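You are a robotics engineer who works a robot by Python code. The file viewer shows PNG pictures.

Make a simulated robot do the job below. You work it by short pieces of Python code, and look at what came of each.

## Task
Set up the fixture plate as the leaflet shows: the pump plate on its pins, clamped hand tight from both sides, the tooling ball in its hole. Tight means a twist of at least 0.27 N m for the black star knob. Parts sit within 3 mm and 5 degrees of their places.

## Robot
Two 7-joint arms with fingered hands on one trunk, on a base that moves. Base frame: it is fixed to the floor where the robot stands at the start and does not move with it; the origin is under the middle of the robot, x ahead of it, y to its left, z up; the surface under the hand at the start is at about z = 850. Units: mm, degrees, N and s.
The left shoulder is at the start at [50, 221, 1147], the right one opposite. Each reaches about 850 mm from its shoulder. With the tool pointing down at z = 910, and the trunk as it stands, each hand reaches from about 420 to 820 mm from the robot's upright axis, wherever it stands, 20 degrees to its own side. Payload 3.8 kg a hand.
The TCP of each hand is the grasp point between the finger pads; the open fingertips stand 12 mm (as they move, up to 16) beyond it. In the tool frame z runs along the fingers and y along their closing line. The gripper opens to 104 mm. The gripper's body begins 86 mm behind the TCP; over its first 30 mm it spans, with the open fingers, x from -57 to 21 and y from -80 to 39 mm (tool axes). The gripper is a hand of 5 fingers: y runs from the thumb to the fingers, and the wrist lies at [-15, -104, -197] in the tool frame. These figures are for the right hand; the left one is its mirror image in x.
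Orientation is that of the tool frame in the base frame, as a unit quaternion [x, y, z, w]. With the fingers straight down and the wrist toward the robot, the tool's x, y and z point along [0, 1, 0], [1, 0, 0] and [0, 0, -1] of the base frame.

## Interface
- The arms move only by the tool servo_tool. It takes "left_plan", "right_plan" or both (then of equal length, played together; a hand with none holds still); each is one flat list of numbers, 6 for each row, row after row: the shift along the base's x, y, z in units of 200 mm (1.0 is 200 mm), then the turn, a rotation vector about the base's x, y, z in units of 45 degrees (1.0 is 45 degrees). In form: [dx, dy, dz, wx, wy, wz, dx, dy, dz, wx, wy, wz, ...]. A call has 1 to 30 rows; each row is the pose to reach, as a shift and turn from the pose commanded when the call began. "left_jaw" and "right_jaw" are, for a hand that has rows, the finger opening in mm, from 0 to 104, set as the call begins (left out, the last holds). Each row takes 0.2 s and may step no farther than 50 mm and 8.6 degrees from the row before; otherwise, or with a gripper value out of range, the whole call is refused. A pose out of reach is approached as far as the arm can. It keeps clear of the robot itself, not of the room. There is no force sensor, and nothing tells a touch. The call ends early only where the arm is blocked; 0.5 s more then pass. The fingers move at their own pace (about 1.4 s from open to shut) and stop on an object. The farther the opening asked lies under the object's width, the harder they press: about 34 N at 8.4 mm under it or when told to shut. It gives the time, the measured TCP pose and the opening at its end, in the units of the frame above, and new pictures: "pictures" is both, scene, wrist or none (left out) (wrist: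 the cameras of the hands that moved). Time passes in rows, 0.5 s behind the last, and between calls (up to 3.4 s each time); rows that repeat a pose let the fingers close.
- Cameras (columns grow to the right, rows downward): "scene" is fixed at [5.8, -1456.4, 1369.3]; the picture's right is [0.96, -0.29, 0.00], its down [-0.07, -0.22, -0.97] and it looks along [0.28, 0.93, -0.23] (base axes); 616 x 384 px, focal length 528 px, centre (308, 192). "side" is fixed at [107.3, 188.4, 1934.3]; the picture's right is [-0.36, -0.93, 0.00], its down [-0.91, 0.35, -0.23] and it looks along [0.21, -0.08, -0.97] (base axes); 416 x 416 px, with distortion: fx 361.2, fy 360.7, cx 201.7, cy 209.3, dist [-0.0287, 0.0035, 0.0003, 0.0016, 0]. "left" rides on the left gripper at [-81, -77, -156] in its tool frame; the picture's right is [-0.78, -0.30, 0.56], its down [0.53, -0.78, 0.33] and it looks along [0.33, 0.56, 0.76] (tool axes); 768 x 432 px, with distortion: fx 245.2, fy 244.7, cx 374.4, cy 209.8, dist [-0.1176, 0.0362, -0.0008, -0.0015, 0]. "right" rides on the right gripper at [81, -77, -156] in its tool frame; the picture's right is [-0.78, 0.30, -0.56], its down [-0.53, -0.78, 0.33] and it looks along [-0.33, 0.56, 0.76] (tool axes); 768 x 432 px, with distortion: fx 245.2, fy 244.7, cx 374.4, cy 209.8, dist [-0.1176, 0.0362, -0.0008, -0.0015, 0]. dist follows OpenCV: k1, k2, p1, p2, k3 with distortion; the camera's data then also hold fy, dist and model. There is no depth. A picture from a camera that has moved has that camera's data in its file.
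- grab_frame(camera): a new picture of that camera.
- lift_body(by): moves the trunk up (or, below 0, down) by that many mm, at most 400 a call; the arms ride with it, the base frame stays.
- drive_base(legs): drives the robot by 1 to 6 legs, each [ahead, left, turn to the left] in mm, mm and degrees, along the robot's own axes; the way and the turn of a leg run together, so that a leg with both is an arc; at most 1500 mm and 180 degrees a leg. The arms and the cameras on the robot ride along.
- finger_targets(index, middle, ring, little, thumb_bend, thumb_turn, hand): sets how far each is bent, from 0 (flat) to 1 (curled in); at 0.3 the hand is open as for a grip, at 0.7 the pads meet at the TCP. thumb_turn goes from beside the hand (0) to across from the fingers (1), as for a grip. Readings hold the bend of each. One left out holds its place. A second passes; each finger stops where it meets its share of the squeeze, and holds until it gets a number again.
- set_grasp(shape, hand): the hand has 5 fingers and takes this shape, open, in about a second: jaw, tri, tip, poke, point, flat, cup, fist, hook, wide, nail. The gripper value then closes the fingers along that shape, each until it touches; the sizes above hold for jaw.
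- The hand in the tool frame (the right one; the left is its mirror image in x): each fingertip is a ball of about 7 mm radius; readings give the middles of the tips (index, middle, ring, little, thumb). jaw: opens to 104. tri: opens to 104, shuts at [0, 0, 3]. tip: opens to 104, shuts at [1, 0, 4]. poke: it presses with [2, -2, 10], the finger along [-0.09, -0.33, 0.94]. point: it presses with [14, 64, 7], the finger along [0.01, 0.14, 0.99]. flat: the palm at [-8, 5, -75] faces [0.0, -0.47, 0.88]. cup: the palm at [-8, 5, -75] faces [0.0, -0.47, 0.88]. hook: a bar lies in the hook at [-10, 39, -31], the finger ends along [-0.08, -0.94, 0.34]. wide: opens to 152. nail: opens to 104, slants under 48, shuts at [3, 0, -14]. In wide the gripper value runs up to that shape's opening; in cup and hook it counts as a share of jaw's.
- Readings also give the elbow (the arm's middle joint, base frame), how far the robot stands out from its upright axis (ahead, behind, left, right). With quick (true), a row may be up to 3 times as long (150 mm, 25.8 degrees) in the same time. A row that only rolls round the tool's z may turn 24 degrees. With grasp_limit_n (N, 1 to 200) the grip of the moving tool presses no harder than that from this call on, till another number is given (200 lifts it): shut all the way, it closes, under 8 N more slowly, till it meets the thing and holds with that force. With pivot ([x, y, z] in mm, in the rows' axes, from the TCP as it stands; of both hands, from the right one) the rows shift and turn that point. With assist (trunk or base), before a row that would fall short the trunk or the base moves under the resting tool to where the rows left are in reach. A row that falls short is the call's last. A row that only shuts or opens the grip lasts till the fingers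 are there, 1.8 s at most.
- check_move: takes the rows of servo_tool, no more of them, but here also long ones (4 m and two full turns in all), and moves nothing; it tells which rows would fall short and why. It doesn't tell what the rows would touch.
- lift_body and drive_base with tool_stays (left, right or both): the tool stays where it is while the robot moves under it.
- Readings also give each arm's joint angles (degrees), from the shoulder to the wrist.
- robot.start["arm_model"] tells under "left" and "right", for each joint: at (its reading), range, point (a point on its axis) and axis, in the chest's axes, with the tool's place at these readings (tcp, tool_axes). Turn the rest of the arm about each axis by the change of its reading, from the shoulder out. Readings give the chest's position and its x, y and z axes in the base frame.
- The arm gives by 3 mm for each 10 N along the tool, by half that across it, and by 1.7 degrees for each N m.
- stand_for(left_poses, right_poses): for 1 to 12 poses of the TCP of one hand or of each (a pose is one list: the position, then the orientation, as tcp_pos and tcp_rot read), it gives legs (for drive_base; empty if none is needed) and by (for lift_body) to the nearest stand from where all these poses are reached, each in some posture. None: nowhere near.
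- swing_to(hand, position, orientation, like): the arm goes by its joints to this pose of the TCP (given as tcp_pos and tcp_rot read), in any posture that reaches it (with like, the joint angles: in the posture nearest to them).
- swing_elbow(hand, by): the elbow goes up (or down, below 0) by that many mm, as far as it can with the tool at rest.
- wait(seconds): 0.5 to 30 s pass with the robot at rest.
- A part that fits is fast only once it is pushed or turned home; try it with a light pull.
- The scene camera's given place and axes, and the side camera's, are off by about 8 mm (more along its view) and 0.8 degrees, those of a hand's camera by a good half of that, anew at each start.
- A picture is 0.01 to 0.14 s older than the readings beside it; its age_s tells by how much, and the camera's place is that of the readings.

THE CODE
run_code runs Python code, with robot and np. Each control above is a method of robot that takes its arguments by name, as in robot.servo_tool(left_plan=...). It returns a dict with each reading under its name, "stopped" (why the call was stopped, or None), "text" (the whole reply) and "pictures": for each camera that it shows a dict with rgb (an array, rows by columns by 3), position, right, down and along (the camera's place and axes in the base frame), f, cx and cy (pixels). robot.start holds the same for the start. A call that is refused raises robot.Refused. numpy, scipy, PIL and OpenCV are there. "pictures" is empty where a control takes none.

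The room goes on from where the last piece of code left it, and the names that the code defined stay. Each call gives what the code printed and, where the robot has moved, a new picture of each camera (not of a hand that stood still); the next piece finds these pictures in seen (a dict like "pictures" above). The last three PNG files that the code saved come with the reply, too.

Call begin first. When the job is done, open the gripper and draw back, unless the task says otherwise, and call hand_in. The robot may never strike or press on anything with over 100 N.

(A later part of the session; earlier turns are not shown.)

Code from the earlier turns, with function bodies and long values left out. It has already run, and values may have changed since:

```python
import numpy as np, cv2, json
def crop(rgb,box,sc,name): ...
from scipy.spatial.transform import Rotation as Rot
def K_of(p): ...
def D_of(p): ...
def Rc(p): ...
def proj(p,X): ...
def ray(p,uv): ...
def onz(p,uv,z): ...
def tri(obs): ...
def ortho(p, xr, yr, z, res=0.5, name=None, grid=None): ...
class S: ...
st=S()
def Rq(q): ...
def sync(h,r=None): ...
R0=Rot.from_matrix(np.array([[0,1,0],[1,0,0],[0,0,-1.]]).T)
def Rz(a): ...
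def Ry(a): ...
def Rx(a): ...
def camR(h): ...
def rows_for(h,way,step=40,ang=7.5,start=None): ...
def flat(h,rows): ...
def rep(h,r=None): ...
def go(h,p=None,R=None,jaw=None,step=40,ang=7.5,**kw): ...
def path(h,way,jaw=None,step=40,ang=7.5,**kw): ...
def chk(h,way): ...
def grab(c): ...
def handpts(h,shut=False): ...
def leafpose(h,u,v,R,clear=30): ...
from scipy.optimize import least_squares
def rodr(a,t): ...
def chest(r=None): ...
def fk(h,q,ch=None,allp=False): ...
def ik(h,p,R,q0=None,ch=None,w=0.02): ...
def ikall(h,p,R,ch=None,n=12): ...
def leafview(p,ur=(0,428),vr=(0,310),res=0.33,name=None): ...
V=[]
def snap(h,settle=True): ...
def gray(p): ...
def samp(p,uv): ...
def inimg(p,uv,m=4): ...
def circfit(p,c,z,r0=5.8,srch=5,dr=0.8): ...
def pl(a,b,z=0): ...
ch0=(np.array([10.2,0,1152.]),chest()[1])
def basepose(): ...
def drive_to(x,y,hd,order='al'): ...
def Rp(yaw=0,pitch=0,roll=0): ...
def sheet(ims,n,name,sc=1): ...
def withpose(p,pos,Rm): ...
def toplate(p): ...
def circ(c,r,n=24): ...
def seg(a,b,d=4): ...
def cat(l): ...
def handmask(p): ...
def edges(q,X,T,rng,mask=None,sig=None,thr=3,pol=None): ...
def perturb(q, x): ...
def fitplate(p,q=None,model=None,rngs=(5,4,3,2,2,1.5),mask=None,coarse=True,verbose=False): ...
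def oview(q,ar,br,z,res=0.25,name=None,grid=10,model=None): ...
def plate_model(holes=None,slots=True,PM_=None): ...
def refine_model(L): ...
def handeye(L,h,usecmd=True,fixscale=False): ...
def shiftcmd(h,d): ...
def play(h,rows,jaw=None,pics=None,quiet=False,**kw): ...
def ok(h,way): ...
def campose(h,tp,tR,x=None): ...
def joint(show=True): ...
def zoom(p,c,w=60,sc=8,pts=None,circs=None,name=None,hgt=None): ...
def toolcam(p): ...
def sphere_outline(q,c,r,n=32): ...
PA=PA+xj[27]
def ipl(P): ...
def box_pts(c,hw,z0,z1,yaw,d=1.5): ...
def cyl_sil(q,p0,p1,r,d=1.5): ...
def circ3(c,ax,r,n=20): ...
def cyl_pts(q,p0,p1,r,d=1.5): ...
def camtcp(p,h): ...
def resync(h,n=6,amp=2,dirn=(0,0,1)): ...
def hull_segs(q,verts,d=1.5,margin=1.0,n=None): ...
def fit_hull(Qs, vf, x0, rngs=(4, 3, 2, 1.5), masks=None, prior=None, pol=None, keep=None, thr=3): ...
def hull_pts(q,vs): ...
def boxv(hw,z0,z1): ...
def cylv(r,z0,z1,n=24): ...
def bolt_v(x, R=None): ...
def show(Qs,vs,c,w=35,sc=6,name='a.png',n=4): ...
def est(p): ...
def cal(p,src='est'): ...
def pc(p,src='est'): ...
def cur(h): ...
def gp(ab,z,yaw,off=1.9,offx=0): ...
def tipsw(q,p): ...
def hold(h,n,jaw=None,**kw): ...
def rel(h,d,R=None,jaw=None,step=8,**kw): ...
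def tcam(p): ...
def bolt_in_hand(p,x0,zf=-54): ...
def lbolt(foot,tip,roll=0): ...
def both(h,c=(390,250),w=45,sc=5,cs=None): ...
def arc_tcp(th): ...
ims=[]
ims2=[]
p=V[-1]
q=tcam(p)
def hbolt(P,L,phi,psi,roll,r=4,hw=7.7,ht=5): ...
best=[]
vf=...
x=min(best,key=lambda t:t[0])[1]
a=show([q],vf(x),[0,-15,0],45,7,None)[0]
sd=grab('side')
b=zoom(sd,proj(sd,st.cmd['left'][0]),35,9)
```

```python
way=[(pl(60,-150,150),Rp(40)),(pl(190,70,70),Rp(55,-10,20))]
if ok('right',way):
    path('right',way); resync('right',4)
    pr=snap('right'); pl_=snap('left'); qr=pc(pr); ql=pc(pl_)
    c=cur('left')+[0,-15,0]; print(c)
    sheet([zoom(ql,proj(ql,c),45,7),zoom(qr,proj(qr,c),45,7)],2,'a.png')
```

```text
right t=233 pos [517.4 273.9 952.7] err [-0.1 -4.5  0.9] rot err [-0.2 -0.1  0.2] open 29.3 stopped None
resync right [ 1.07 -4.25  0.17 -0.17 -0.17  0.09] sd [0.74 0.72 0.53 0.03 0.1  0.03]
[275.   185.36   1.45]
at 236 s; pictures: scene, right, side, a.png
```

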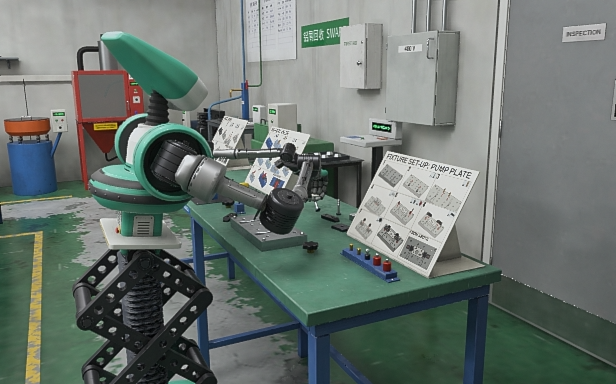

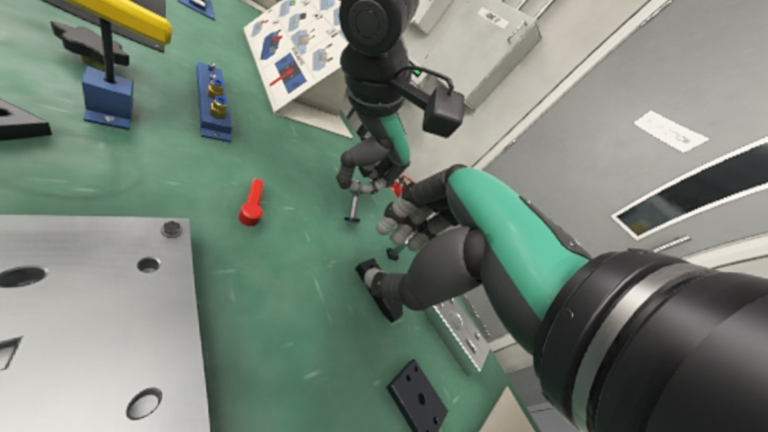

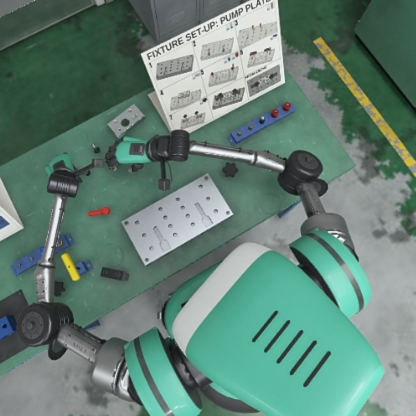

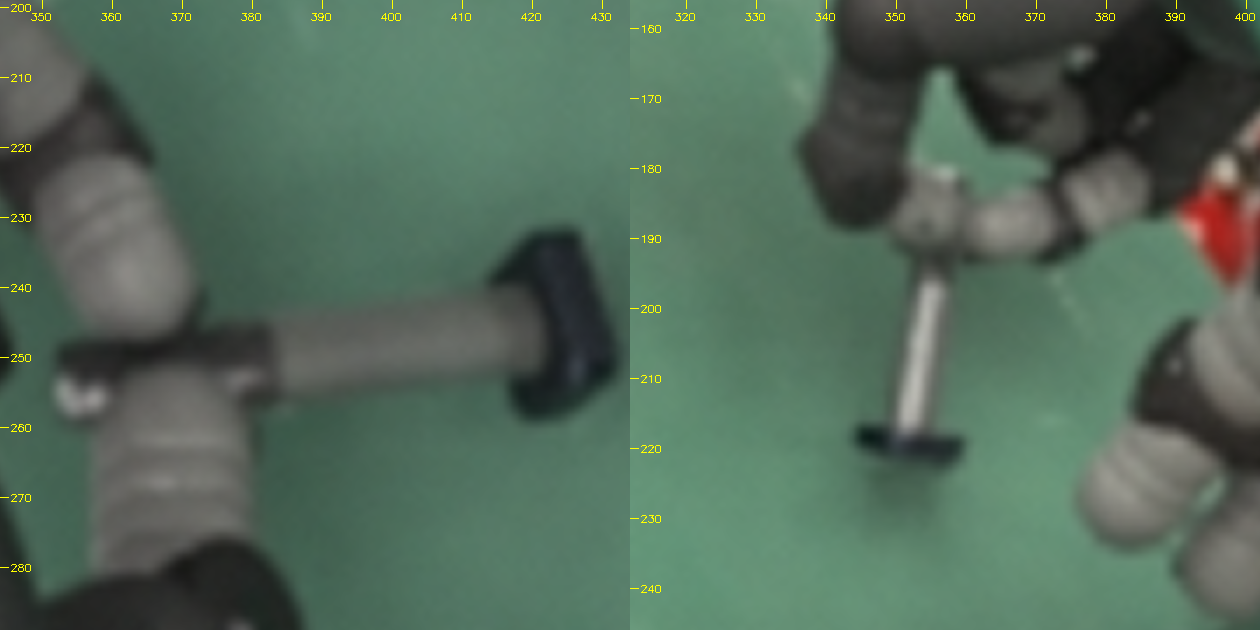

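```python
H_=tri([(ql,(423,245)),(qr,(352,219.5))]); J_=tri([(ql,(381,250)),(qr,(355.3,194.5))]); T_=tri([(ql,(354,253.5)),(qr,(357,181))])
print(H_,J_,T_); d=H_[0]-T_[0]; print(d,np.linalg.norm(d),np.degrees(np.arctan2(-d[1],-d[2])),np.degrees(np.arctan2(d[0],-d[2])),cur('left'))
```

```text
(array([270.  , 168.03, -19.11]), [array([-0.1,  0.2]), array([0.1, 0.1])]) (array([271.33, 192.09,   6.62]), [array([-0.8,  1.4]), array([0.6, 0.6])]) (array([273.74, 207.49,  18.73]), [array([-0.9,  1.3]), array([0.5, 0.6])])
[ -3.74 -39.46 -37.84] 54.797716638862845 46.20274567958477 -5.6473471373235515 [275.   200.36   1.45]
at 236 s; pictures: none, as the robot has not moved
```

```python
Hh=H_[0]-cur('left'); dh=Rz(-1).apply(d/np.linalg.norm(d)); Hh=Rz(-1).apply(Hh); print(Hh,dh)
path('right',[(pl(60,-150,150),Rp(40)),(pl(-20,-330,170),Rp(10))])
for D in(470,520):
  for b in(71.6,-71.6):
    for nm,R in(('y-90',Ry(-46)*Rz(-90)*R0),('y0',Rx(46)*R0)):
        t=np.array([D-58,b,900.]); L=ikall('left',t,R,ch0,6)
        print(D,b,nm,[(np.round(q_),round(mg)) for q_,mg in L if q_[4]>0][:2])
```

```text
[ -5.57 -32.24 -20.56] [-0.08 -0.72 -0.69]
right t=239 pos [ 374.9 -151.8 1051.3] err [-2.6 -0.6 -0.5] rot err [0.4 0.1 0. ] open 29.3 stopped None
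470 71.6 y-90 [(array([ 45.,  66., -60., 143.,  33., -44., -23.]), 1)]
470 71.6 y0 [(array([ 117.,    4., -121.,  113.,   69., -105.,   91.]), 10)]
470 -71.6 y-90 [(array([ 59.,  33., -76., 131.,  19., -63., -11.]), 13), (array([ 84.,  34., -98., 131.,  19., -57.,  11.]), 13)]
470 -71.6 y0 [(array([ 109.,  -20., -114.,   82.,   70., -110.,   82.]), 3)]
520 71.6 y-90 [(array([ 56.,  62., -66., 133.,  40., -41., -27.]), 11), (array([ 70.,  64., -81., 133.,  38., -37., -20.]), 11)]
520 71.6 y0 [(array([ 100.,   12., -108.,  104.,   48., -114.,   74.]), 1), (array([ 117.,    4., -123.,  104.,   66., -100.,   83.]), 15)]
520 -71.6 y-90 [(array([ 58.,  31., -71., 122.,  25., -58., -18.]), 22), (array([ 85.,  34., -96., 122.,  25., -50.,   5.]), 22)]
520 -71.6 y0 [(array([ 103.,  -18., -112.,   73.,   61., -109.,   73.]), 5)]
at 239 s; pictures: scene, right, side
```

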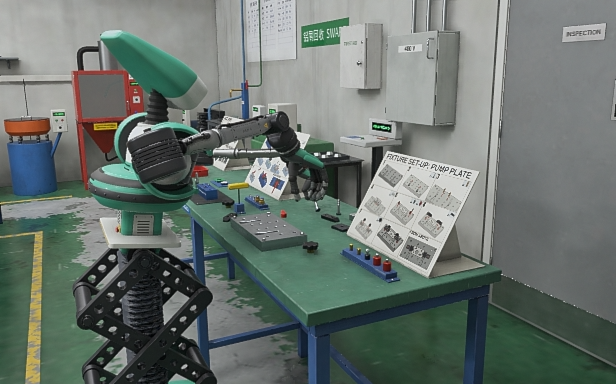

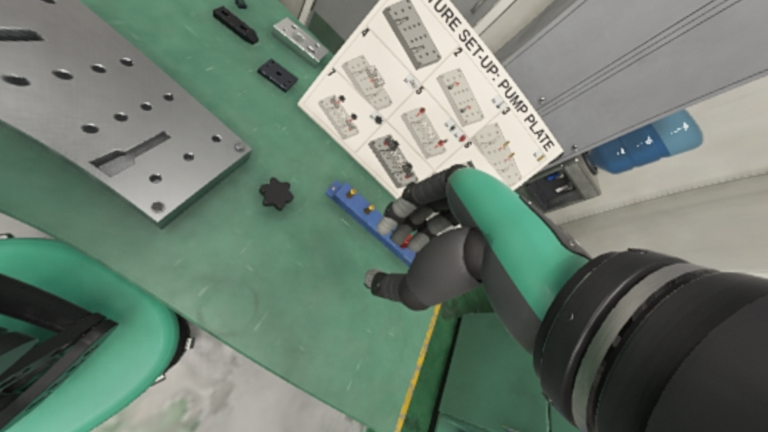

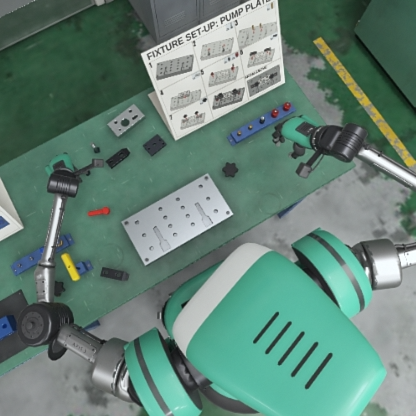

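```python
way=[(pl(275,200,30),Rp(1),5),(pl(190,130,45),Rp(-40),12),(pl(170,60,50),Rp(-70,-20),12),(pl(150,0,55),Rp(-90,-46),12)]
if ok('left',[w[:2] for w in way]):
    path('left',way,ang=4)
    p,i=both('left'); sheet(i,2,'a.png')
```

```text
left t=247 pos [488.1 202.2 938.2] err [-1.7 -0.5  1.4] rot err [ 0.1 -0.1  0.2] open 3.8 stopped None
open 3.8 [ -4.    8.4 -13.3   8.2  -2.8 -55.4  -3.6 -12.2 -14.8]
at 248 s; pictures: scene, left, side, a.png
```

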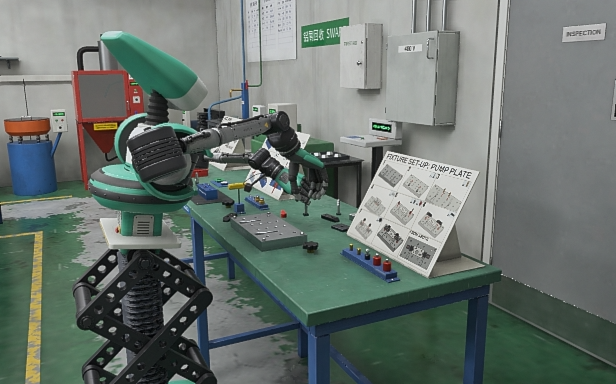

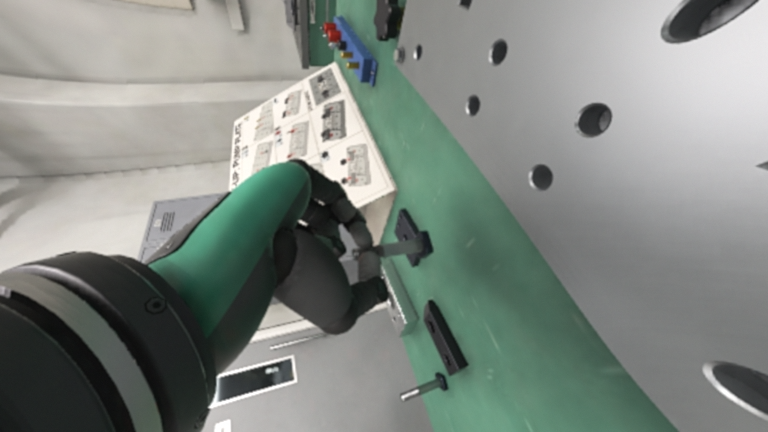

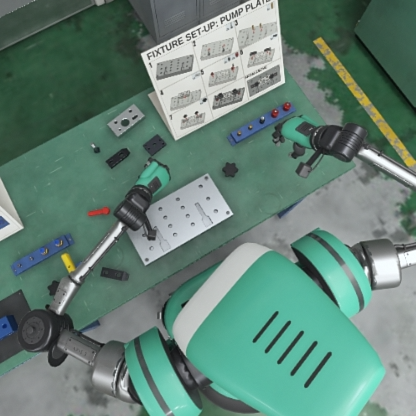

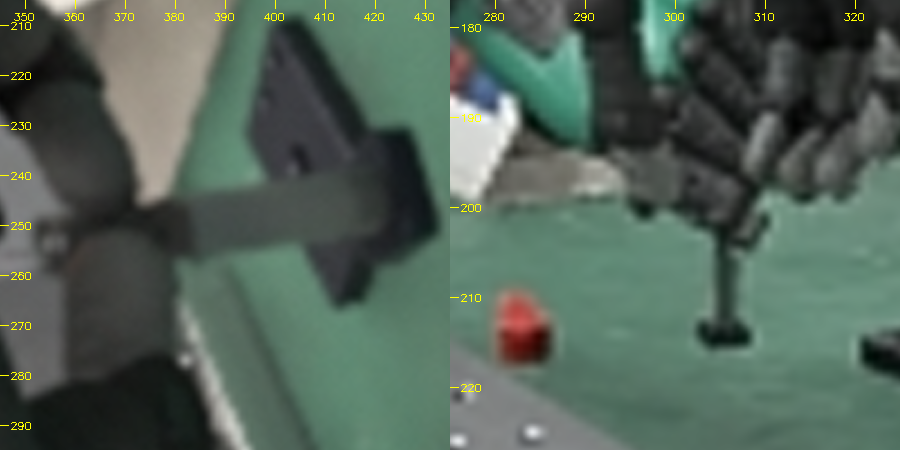

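```python
rel('left',[0,0,10],quiet=True)
t=pl(-510,0); drive_to(t[0],t[1],basepose()[2],'a')
Hloc=R0.inv().apply(Hh); dloc=R0.inv().apply(dh)
def upright(R,dloc):
    # smallest extra turn that makes the held axis point straight down
    d=R.apply(dloc); ax=np.cross(d,[0,0,-1.]); return Rot.from_rotvec(ax/np.linalg.norm(ax)*np.arcsin(np.linalg.norm(ax)))*R
Rb=upright(Rp(-90,-46),dloc)
def hold_at(loc,R,abz): return pl(*abz)-R.apply(loc)
way=[(hold_at(Hloc,Rb,(-59,-71.6,25)),Rb,15)]
wr=[(pl(-20,-260,120),Rp(40)),(pl(-10,-185,50),Rp(60,0,20))]
if ok('left',[w[:2] for w in way]) and ok('right',wr):
    path('left',way,ang=3); path('right',wr); resync('left',4); resync('right',4)
    pr=snap('right'); pl_=snap('left'); qr=pc(pr); ql=pc(pl_)
    c=[-59,-71.6,25]
    sheet([zoom(ql,proj(ql,c),60,6),zoom(qr,proj(qr,c),60,6)],2,'a.png')
```

```text
left t=251 pos [362.3 179.4 947. ] err [-0.4  0.7  0.2] rot err [-0.1 -0.2 -0.1] open 4.1 stopped None
right t=251 pos [ 246.5 -174.7 1051.3] err [-3.9  0.5 -0.5] rot err [ 0.3  0.2 -0.2] open 29.3 stopped None
base [-162.5   92.8    9.2] None
left t=252 pos [300.9  95.6 943.8] err [-2.7 -0.2 -0.8] rot err [-0.3 -0.2  0.1] open 4.1 stopped None
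right t=254 pos [359.4  -6.7 931. ] err [-3.7 -0.2 -0.8] rot err [ 0.3  0.1 -0.1] open 29.4 stopped None
resync left [-1.11  1.67  0.07 -0.23 -0.2  -0.05] sd [0.86 0.65 0.42 0.06 0.03 0.06]
resync right [-4.29  0.88 -0.15  0.25  0.16 -0.28] sd [0.56 0.79 0.53 0.08 0.06 0.04]
at 260 s; pictures: scene, right, left, side, a.png
```

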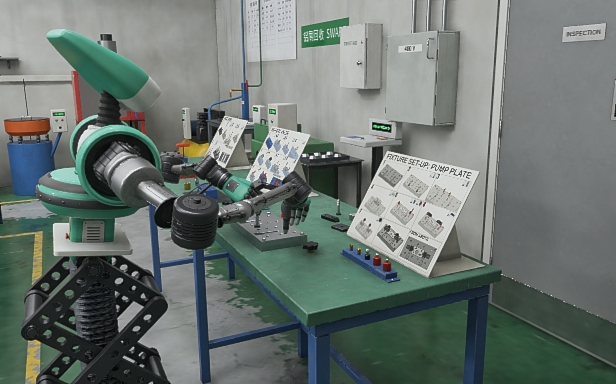

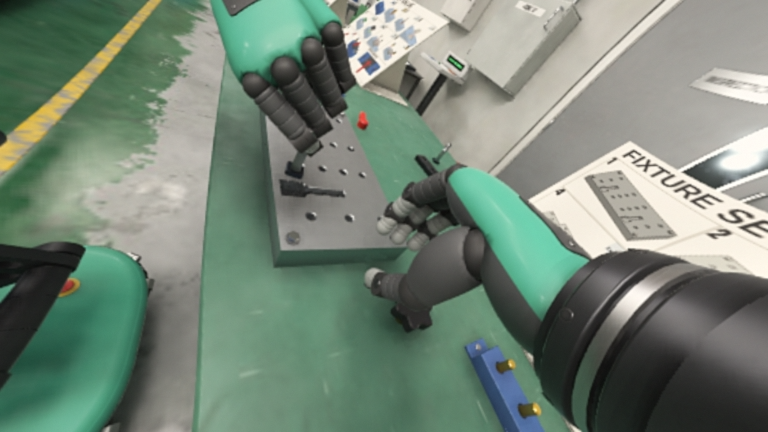

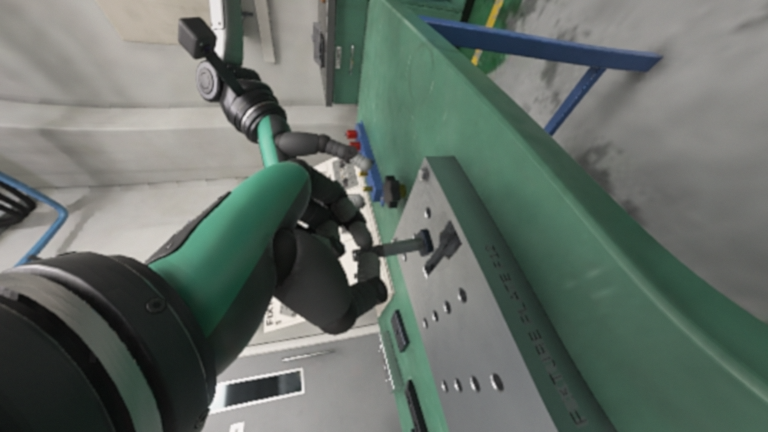

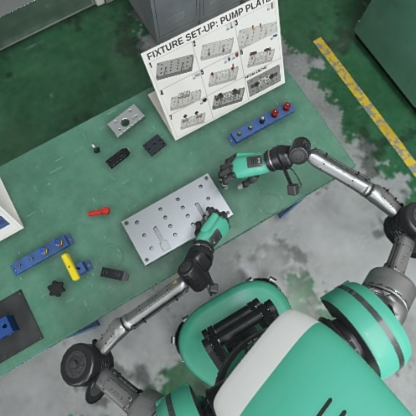

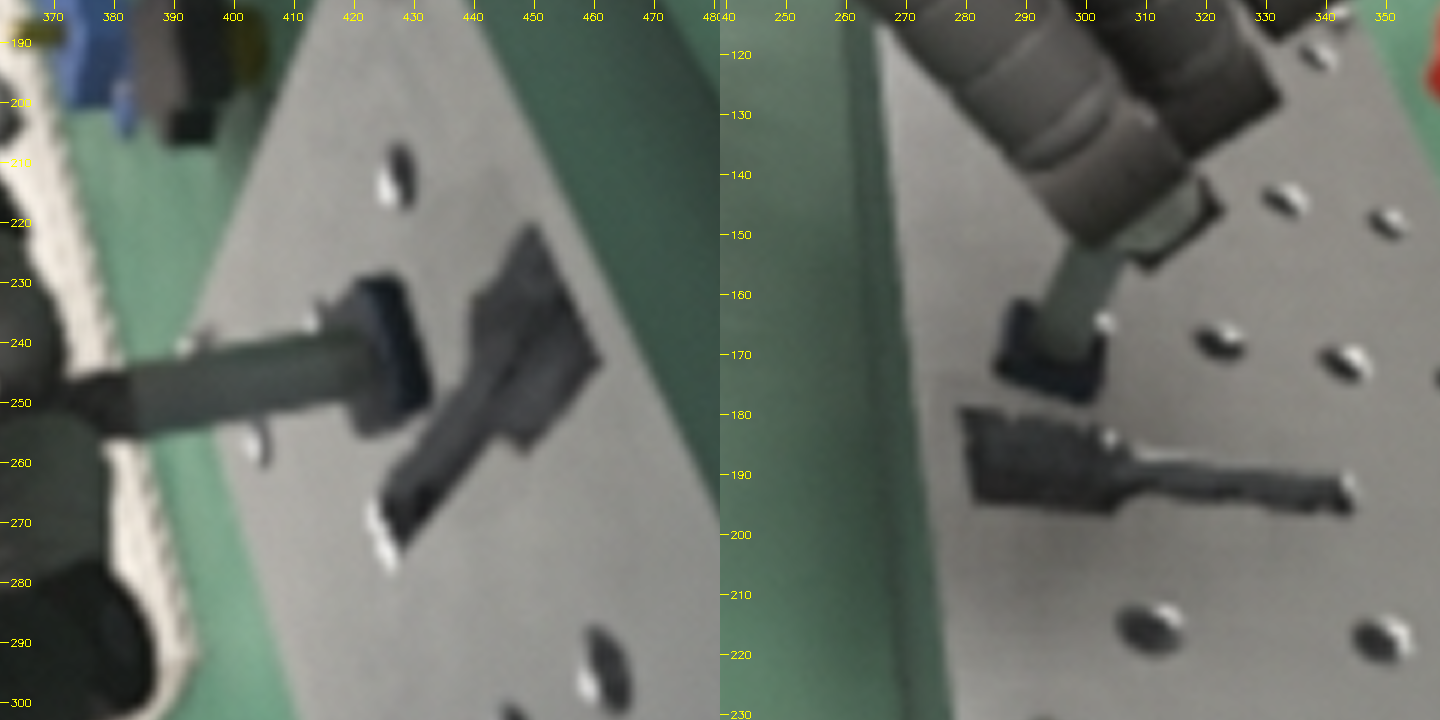

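```python
def refit(p,q=None,model=None,mask=None,rngs=(3,2.5,2,1.5),sr=0.2,stt=2.0,verbose=True):
    q0=q or pc(p); X,T=model or plate_model(); mask=handmask(p) if mask is None else mask; x=np.zeros(6)
    W=np.r_[[1.5/stt]*3,[1.5/sr]*3]
    def pert(x):
        dR=cv2.Rodrigues(np.radians(x[3:6]))[0]; c=q0['position']+190*np.array(q0['along'])
        return withpose(q0,c+dR@(q0['position']-c)+x[:3],Rc(q0)@dR.T)
    for rg in rngs:
        q=pert(x); m,n,w=edges(q,X,T,rg,mask); k=w>0
        def f(x):
            e=((proj(pert(x),X[k])-m[k])*n[k]).sum(1); c=0.5 if rg<=2 else 1.0
            return np.r_[np.sign(e)*np.sqrt(w[k]*c*c*np.log1p((e/c)**2)),x*W]
        r=least_squares(f,x); x=r.x
    q=pert(x); q['res']=np.median(np.abs(r.fun[:-6])); q['dx']=x
    if verbose: print(p['h'],'plate refit',x,'res %.2f n %d'%(q['res'],k.sum()))
    return q
ql=refit(pl_); qr=refit(pr)
def wbolt(x,r=4.3,hw=7.9,ht=5):
    Rm=Ry(x[4])*Rx(-x[5])*Rz(x[3])
    return [np.array(x[:3])+Rm.apply(v) for v in(boxv(hw,0,ht),cylv(r,35,58),cylv(r,ht,35))]
def keepb(q,bi,X,x):
    h=X[:,2]-x[2]
    if bi==0:
        u=proj(q,X); a=proj(q,np.array(x[:3])+[0,0,5]); b=proj(q,np.array(x[:3])+[0,0,30]); t=(b-a)/np.linalg.norm(b-a); s_=(u-a)@t; n_=np.abs((u-a)@np.array([t[1],-t[0]]))
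        return ~((s_>0)&(n_<6.5))
    return (h>12)&(h<(33 if q['h']=='left' else 22))
x0=np.r_[tri([(ql,(424,242.5)),(qr,(294,170.5))])[0]-[0,0,2.5],0,0,0,4.3,7.9,5]; print(x0)
x,res=fit_hull([ql,qr],lambda x:[wbolt(x,*x[6:])[0],wbolt(x,*x[6:])[2]],x0,rngs=(3,2,2,1.5),pol=1,keep=keepb); print(x,res)
sheet([zoom(q,proj(q,c),50,7,[proj(q,plate_model()[0])]+[hull_pts(q,v) for v in wbolt(x,*x[6:])]) for q in(ql,qr)],2,'a.png')
```

```text
left plate refit [-0.26  0.23 -0.08 -0.03 -0.19 -0.02] res 0.23 n 383
right plate refit [ 0.55 -1.02  0.55  0.06 -0.03 -0.06] res 0.32 n 462
[-63.22 -70.27  21.83   0.     0.     0.     4.3    7.9    5.  ]
[-63.44 -70.2   22.09 -13.33   3.54   0.99   4.73   8.36   5.4 ] 0.19468292041581914
at 260 s; pictures: a.png
```

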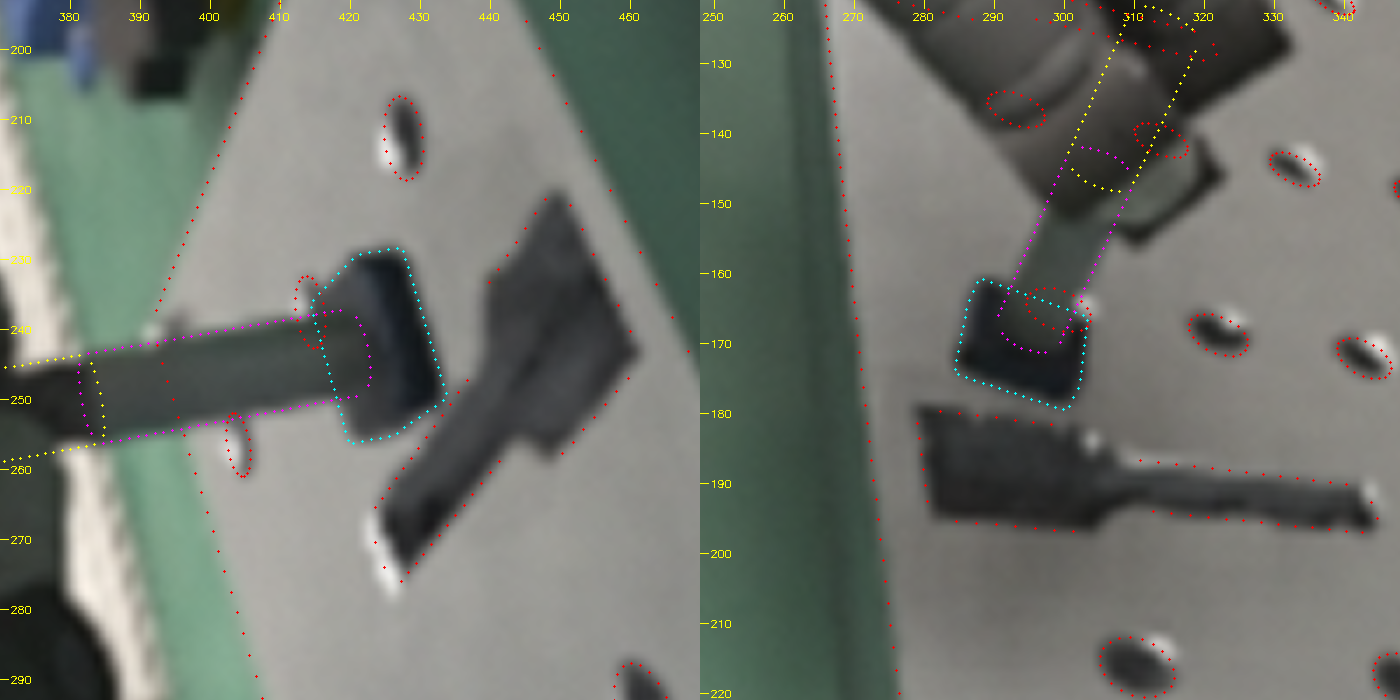

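```python
def objR(x): return Ry(x[4])*Rx(-x[5])*Rz(x[3])
def hand_for(h,xc,xd):
    # object now at pose xc (plate frame), wanted at xd: the hand pose that does it
    p,R=st.cmd[h]; dR=Rz(PA)*objR(xd)*objR(xc).inv()*Rz(-PA)
    return pl(*xd[:3])+dR.apply(p-pl(*xc[:3])),dR*R
def meas_bolt(x0,name='a.png',hs=('left','right'),keep=None,w=50):
    Q=[refit(snap(h)) for h in hs]
    x,res=fit_hull(Q,lambda x:[wbolt(x,4.65,8.3,5.3)[0],wbolt(x,4.65,8.3,5.3)[2]],x0,rngs=(3,2,2,1.5),pol=1,keep=keep or keepb,prior=[.05,.05,.05,.03,.1,.1]); print('bolt',x,round(res,2))
    sheet([zoom(q,proj(q,np.array(x[:3])+[0,0,10]),w,350//w,[proj(q,plate_model()[0])]+[hull_pts(q,v) for v in wbolt(x,4.65,8.3,5.3)]) for q in Q],2,name)
    return x,Q
xb=x[:6]; xd=np.array([-59,-71.6,5,0,0,0.])
t,R=hand_for('left',xb,xd); print(ipl(t))
if ok('left',[(t,R)]):
    go('left',t,R,step=4,ang=2.5)
    xb,Q=meas_bolt(xd)
```

```text
[-50.   -72.35  46.38]
left t=262 pos [305.6  96.8 929.2] err [ 0.9 -1.   1.1] rot err [ 0.1 -0.   0.3] open 4.6 stopped None
left plate refit [-0.36  0.09 -0.14  0.01 -0.11 -0.13] res 0.33 n 386
right plate refit [ 0.47 -1.06  0.51  0.03 -0.03 -0.11] res 0.32 n 403
bolt [-58.8  -74.03   4.79   5.56  -0.25   1.69] 0.2
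at 263 s; pictures: scene, left, side, a.png
```

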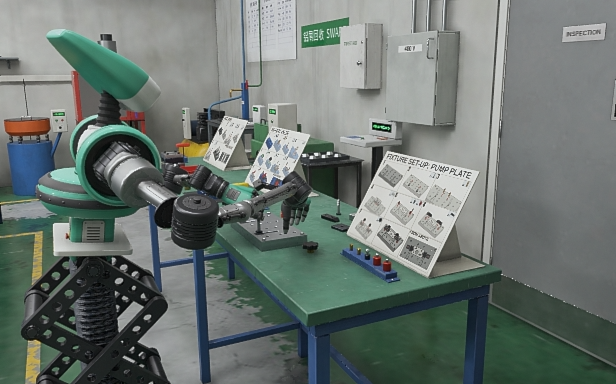

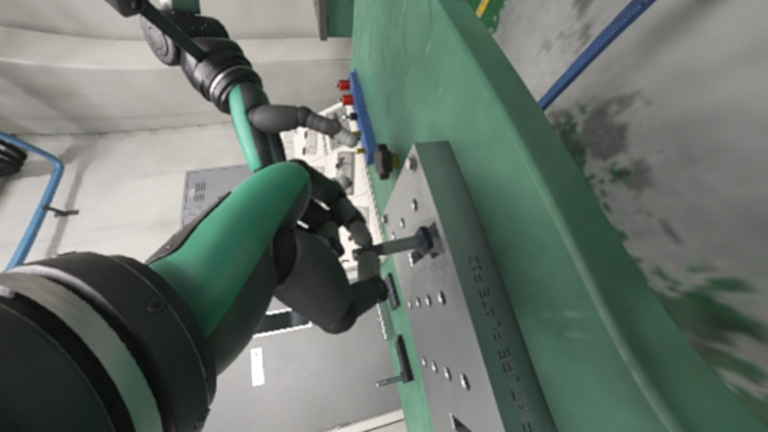

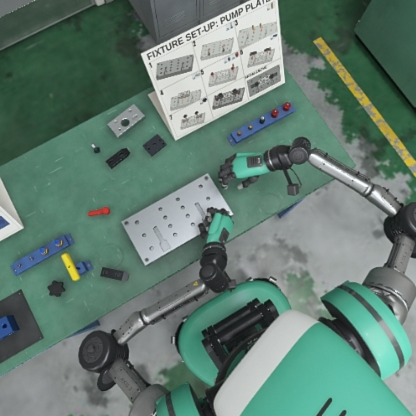

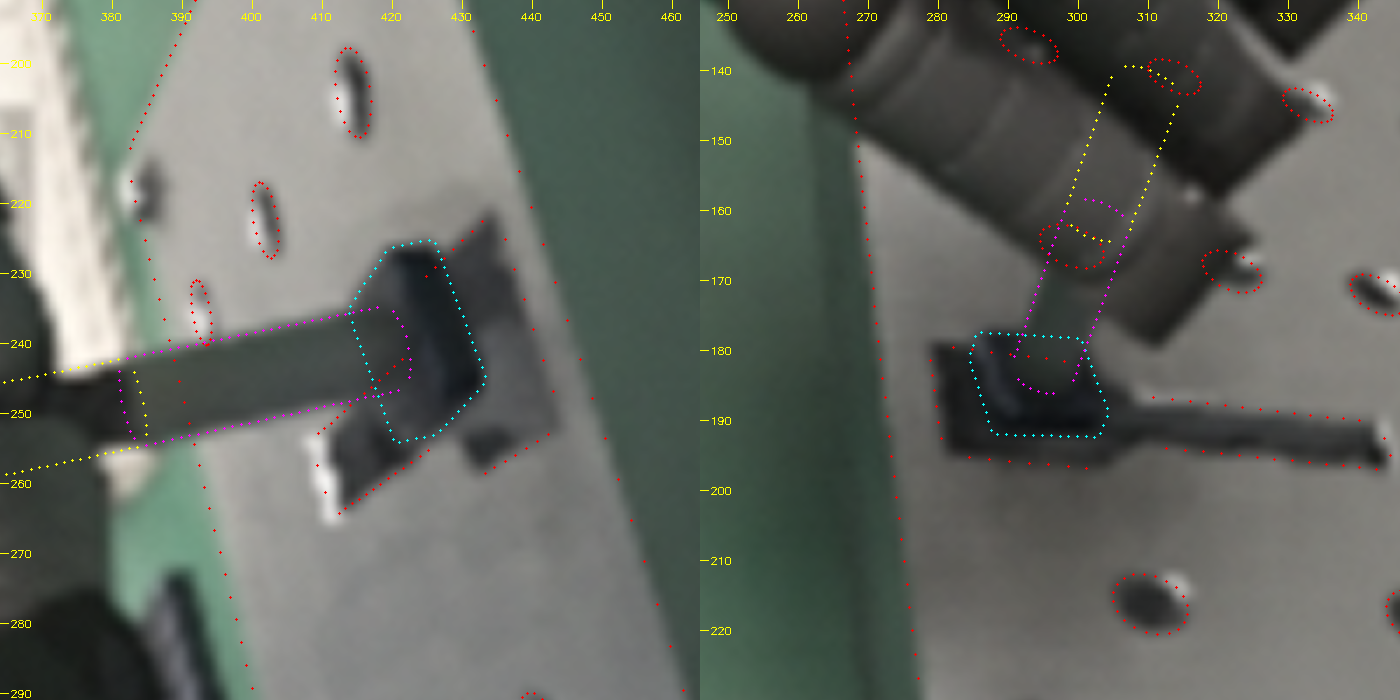

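```python
xd=np.array([-59,-71.6,4,0,0,0.]); t,R=hand_for('left',xb,xd)
dz=np.array([0,0,-17.3])
path('left',[(t,R,2),(t+dz,R,3)],ang=2.5)
xb=xd.copy(); xb[2]=-13.3
Q=[refit(snap(h,False)) for h in('left','right')]
sheet([zoom(q,proj(q,xb[:3]+[0,0,18]),50,7,[proj(q,plate_model()[0])]+[hull_pts(q,v) for v in wbolt(xb,4.65,8.3,5.3)]) for q in Q],2,'a.png')
```

```text
left t=265 pos [305.7  98.7 912.1] err [1.  0.6 2.1] rot err [ 0.2 -0.   0. ] open 4.5 stopped None
left plate refit [-1.22 -0.63 -0.47  0.05 -0.21  0.01] res 0.29 n 290
right plate refit [ 0.43 -0.98  0.37  0.05 -0.06 -0.04] res 0.32 n 401
at 265 s; pictures: scene, left, side, a.png
```

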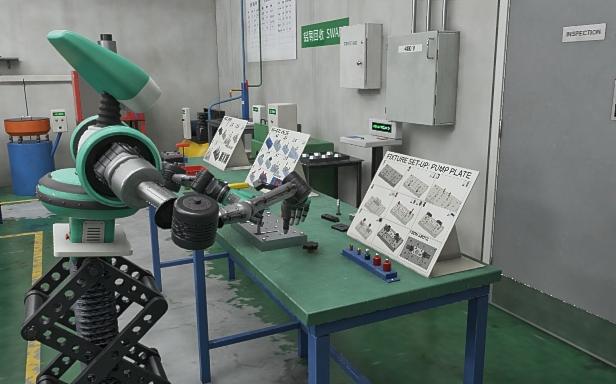

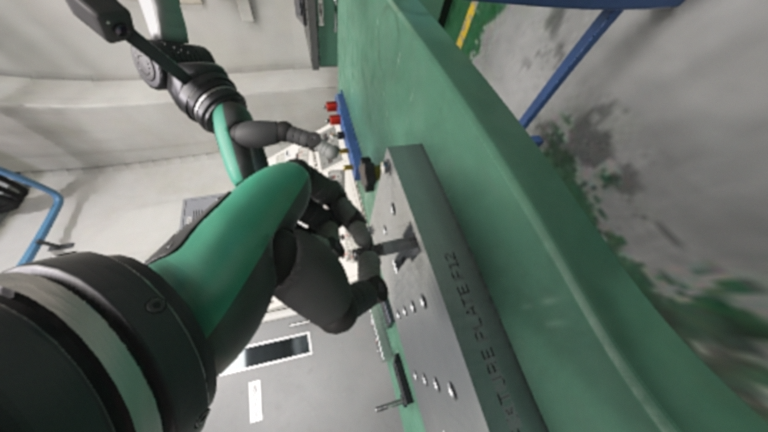

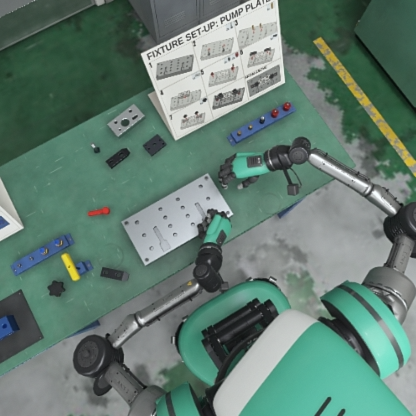

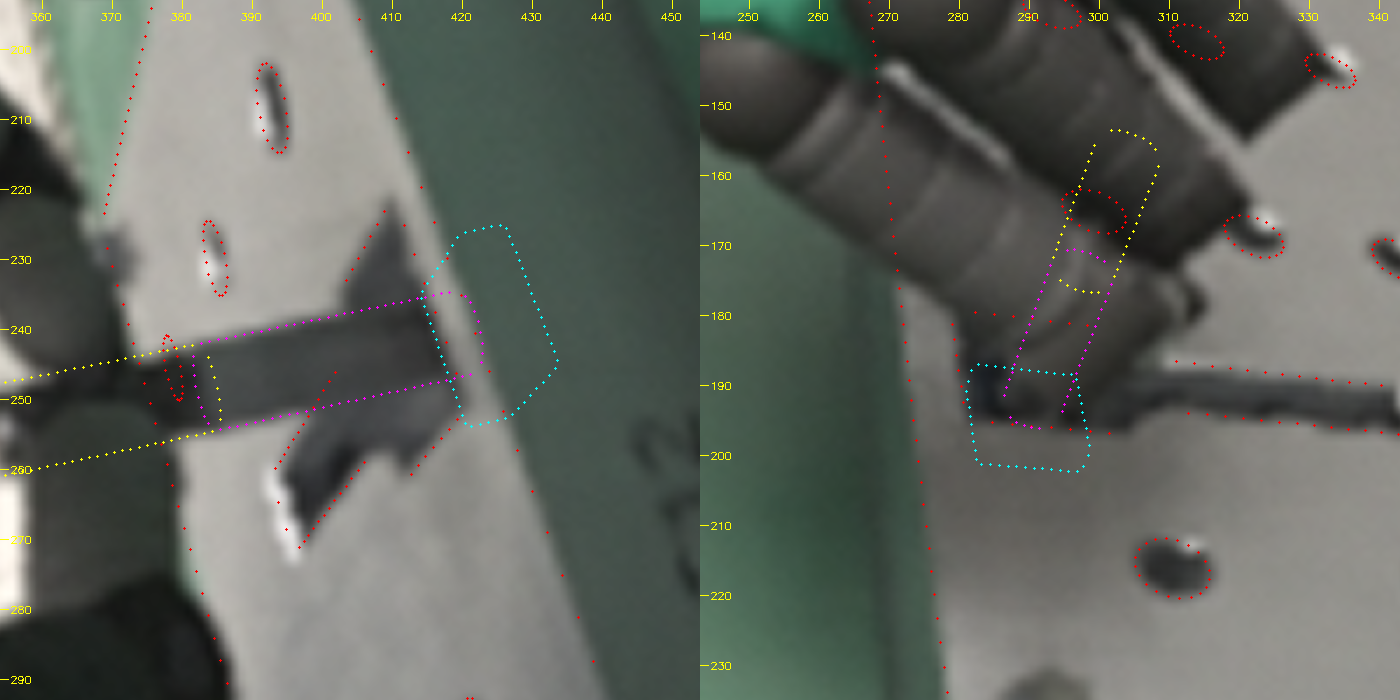

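```python
def look_bolt(xb,hs=('left','right'),w=45):
    Q=[refit(snap(h,False),verbose=False) for h in hs]
    return Q,[zoom(q,proj(q,xb[:3]+[0,0,22]),w,315//w,[proj(q,plate_model()[0])]+[hull_pts(q,v) for v in wbolt(xb,4.65,8.3,5.3)]) for q in Q]
rel('left',[0,0,-0.4],quiet=True); xb[2]-=0.4
rel('left',[14,0,0],step=2); xb[0]+=14
Q,i1=look_bolt(xb)
sheet(i1,2,'a.png')
```

```text
left t=268 pos [318.   99.9 910.2] err [-0.5 -0.6  0.6] rot err [ 0.1 -0.2 -0. ] open 4.5 stopped None
at 268 s; pictures: scene, left, side, a.png
```

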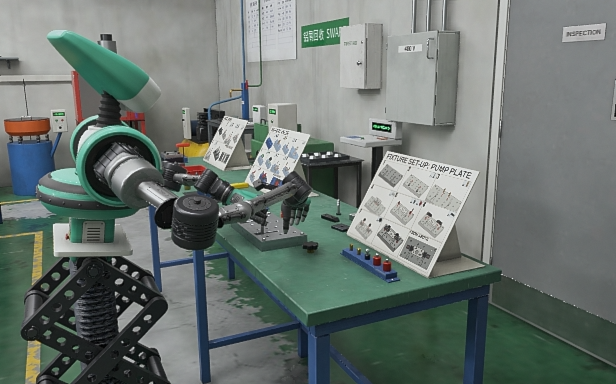

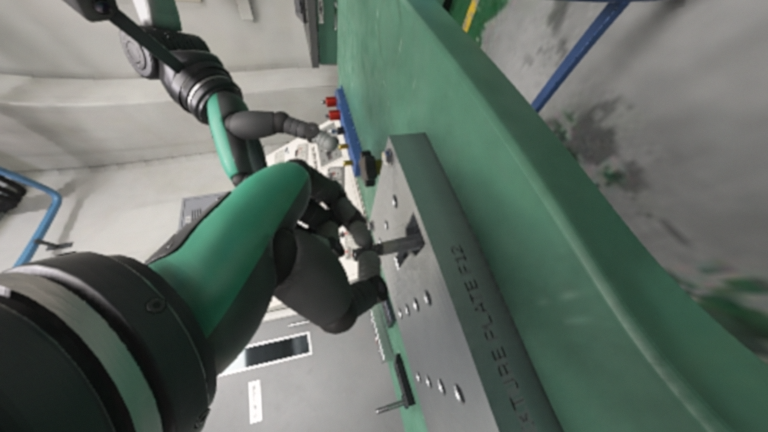

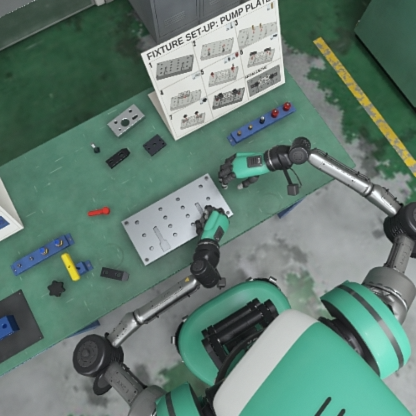

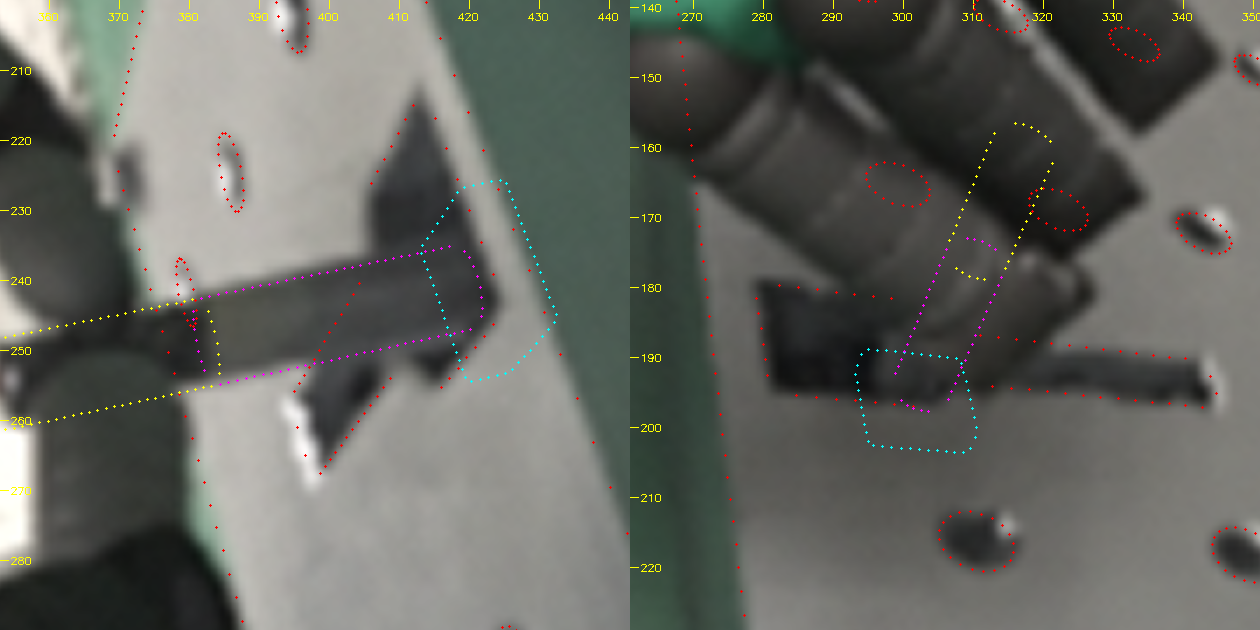

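```python
rel('left',[20,0,0],step=2); xb[0]+=20
Q,i1=look_bolt(xb)
def shank_shift(q,xb):
    x,res=fit_hull([q],lambda x:[wbolt([xb[0],x[0],xb[2],0,0,x[1]],4.65,8.3,5.3)[2]],[xb[1],0],rngs=(3,2,1.5),pol=1,keep=lambda q,bi,X,x:(X[:,2]>3)&(X[:,2]<20)); return x
sh=shank_shift(Q[0],xb); print(sh)
if abs(sh[1])<4:
    rel('left',[24.5,0,0],step=2); xb[0]+=24.5
    Q,i2=look_bolt(xb); print(shank_shift(Q[0],xb)); i1+=i2
sheet(i1,2,'a.png')
```

```text
left t=270 pos [338.6 103.9 909.7] err [0.4 0.1 0.1] rot err [ 0.  -0.2  0.1] open 0.1 stopped None
[-64.03 -23.15]
at 270 s; pictures: scene, left, side, a.png
```

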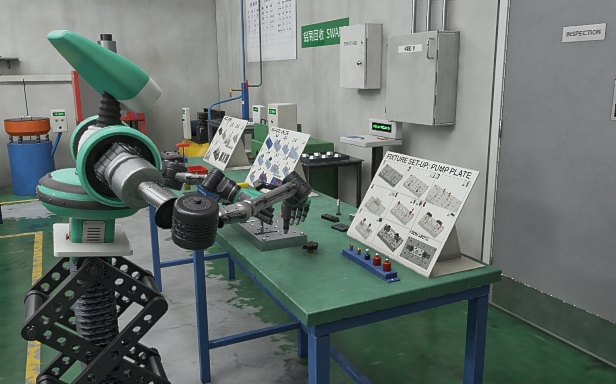

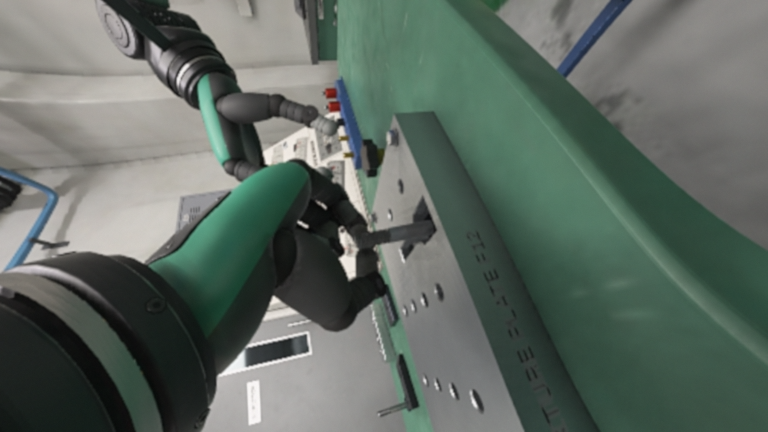

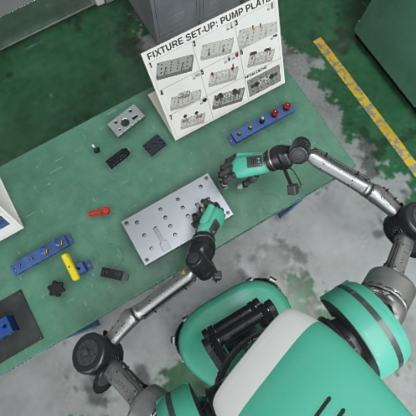

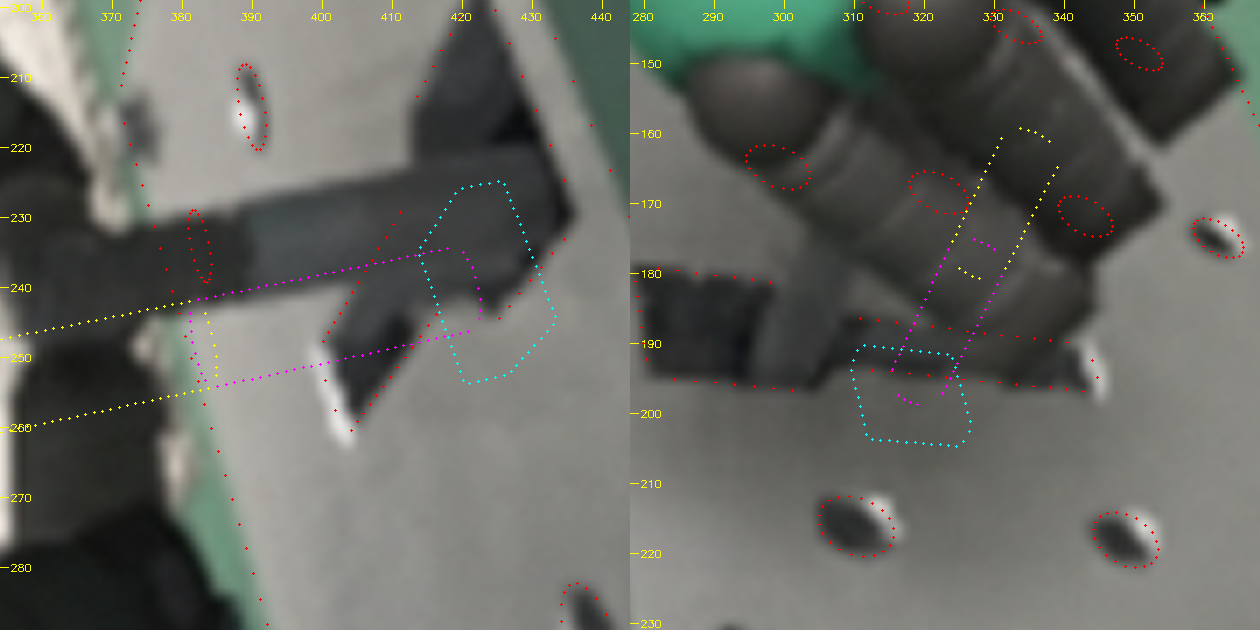

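```python
rel('left',[6,0,12],step=3,quiet=True); rel('left',[0,0,50],step=10,quiet=True)
path('right',[(pl(-20,-260,120),Rp(40))])
go('left',pl(-10,-20,90),Rp(-30),quiet=True)
go('left',pl(-5,-10,65),Rp(0),jaw=24); p1=snap('left')
go('left',pl(-70,-30,65),Rp(-30)); p2=snap('left')
go('left',pl(-50,-130,65),Rp(-80)) if False else None
Q=[refit(p1),refit(p2)]
sheet([zoom(q,proj(q,[-47,-71.6,5]),45,8,[proj(q,plate_model()[0])]) for q in Q],2,'a.png')
sheet([oview(q,(-80,10),(-105,-40),-9,0.12,grid=10) for q in Q],2,'b.png')
```

```text
right t=274 pos [ 365.8  -81.2 1004.3] err [0.  1.  2.5] rot err [ 0.2  0.2 -0.3] open 29.4 stopped None
left t=278 pos [338.3 165.8 946.7] err [-0.3 -1.  -0.1] rot err [-0.2 -0.   0.2] open 23.5 stopped None
left t=280 pos [277.2 137.  947.1] err [-0.7  0.8  0.3] rot err [ 0.3  0.1 -0.3] open 23.5 stopped None
left plate refit [0.77 0.29 0.25 0.1  0.01 0.05] res 0.23 n 417
left plate refit [-0.21  0.02  1.12  0.02 -0.03 -0.04] res 0.16 n 340
at 280 s; pictures: scene, right, left, side, a.png, b.png
```

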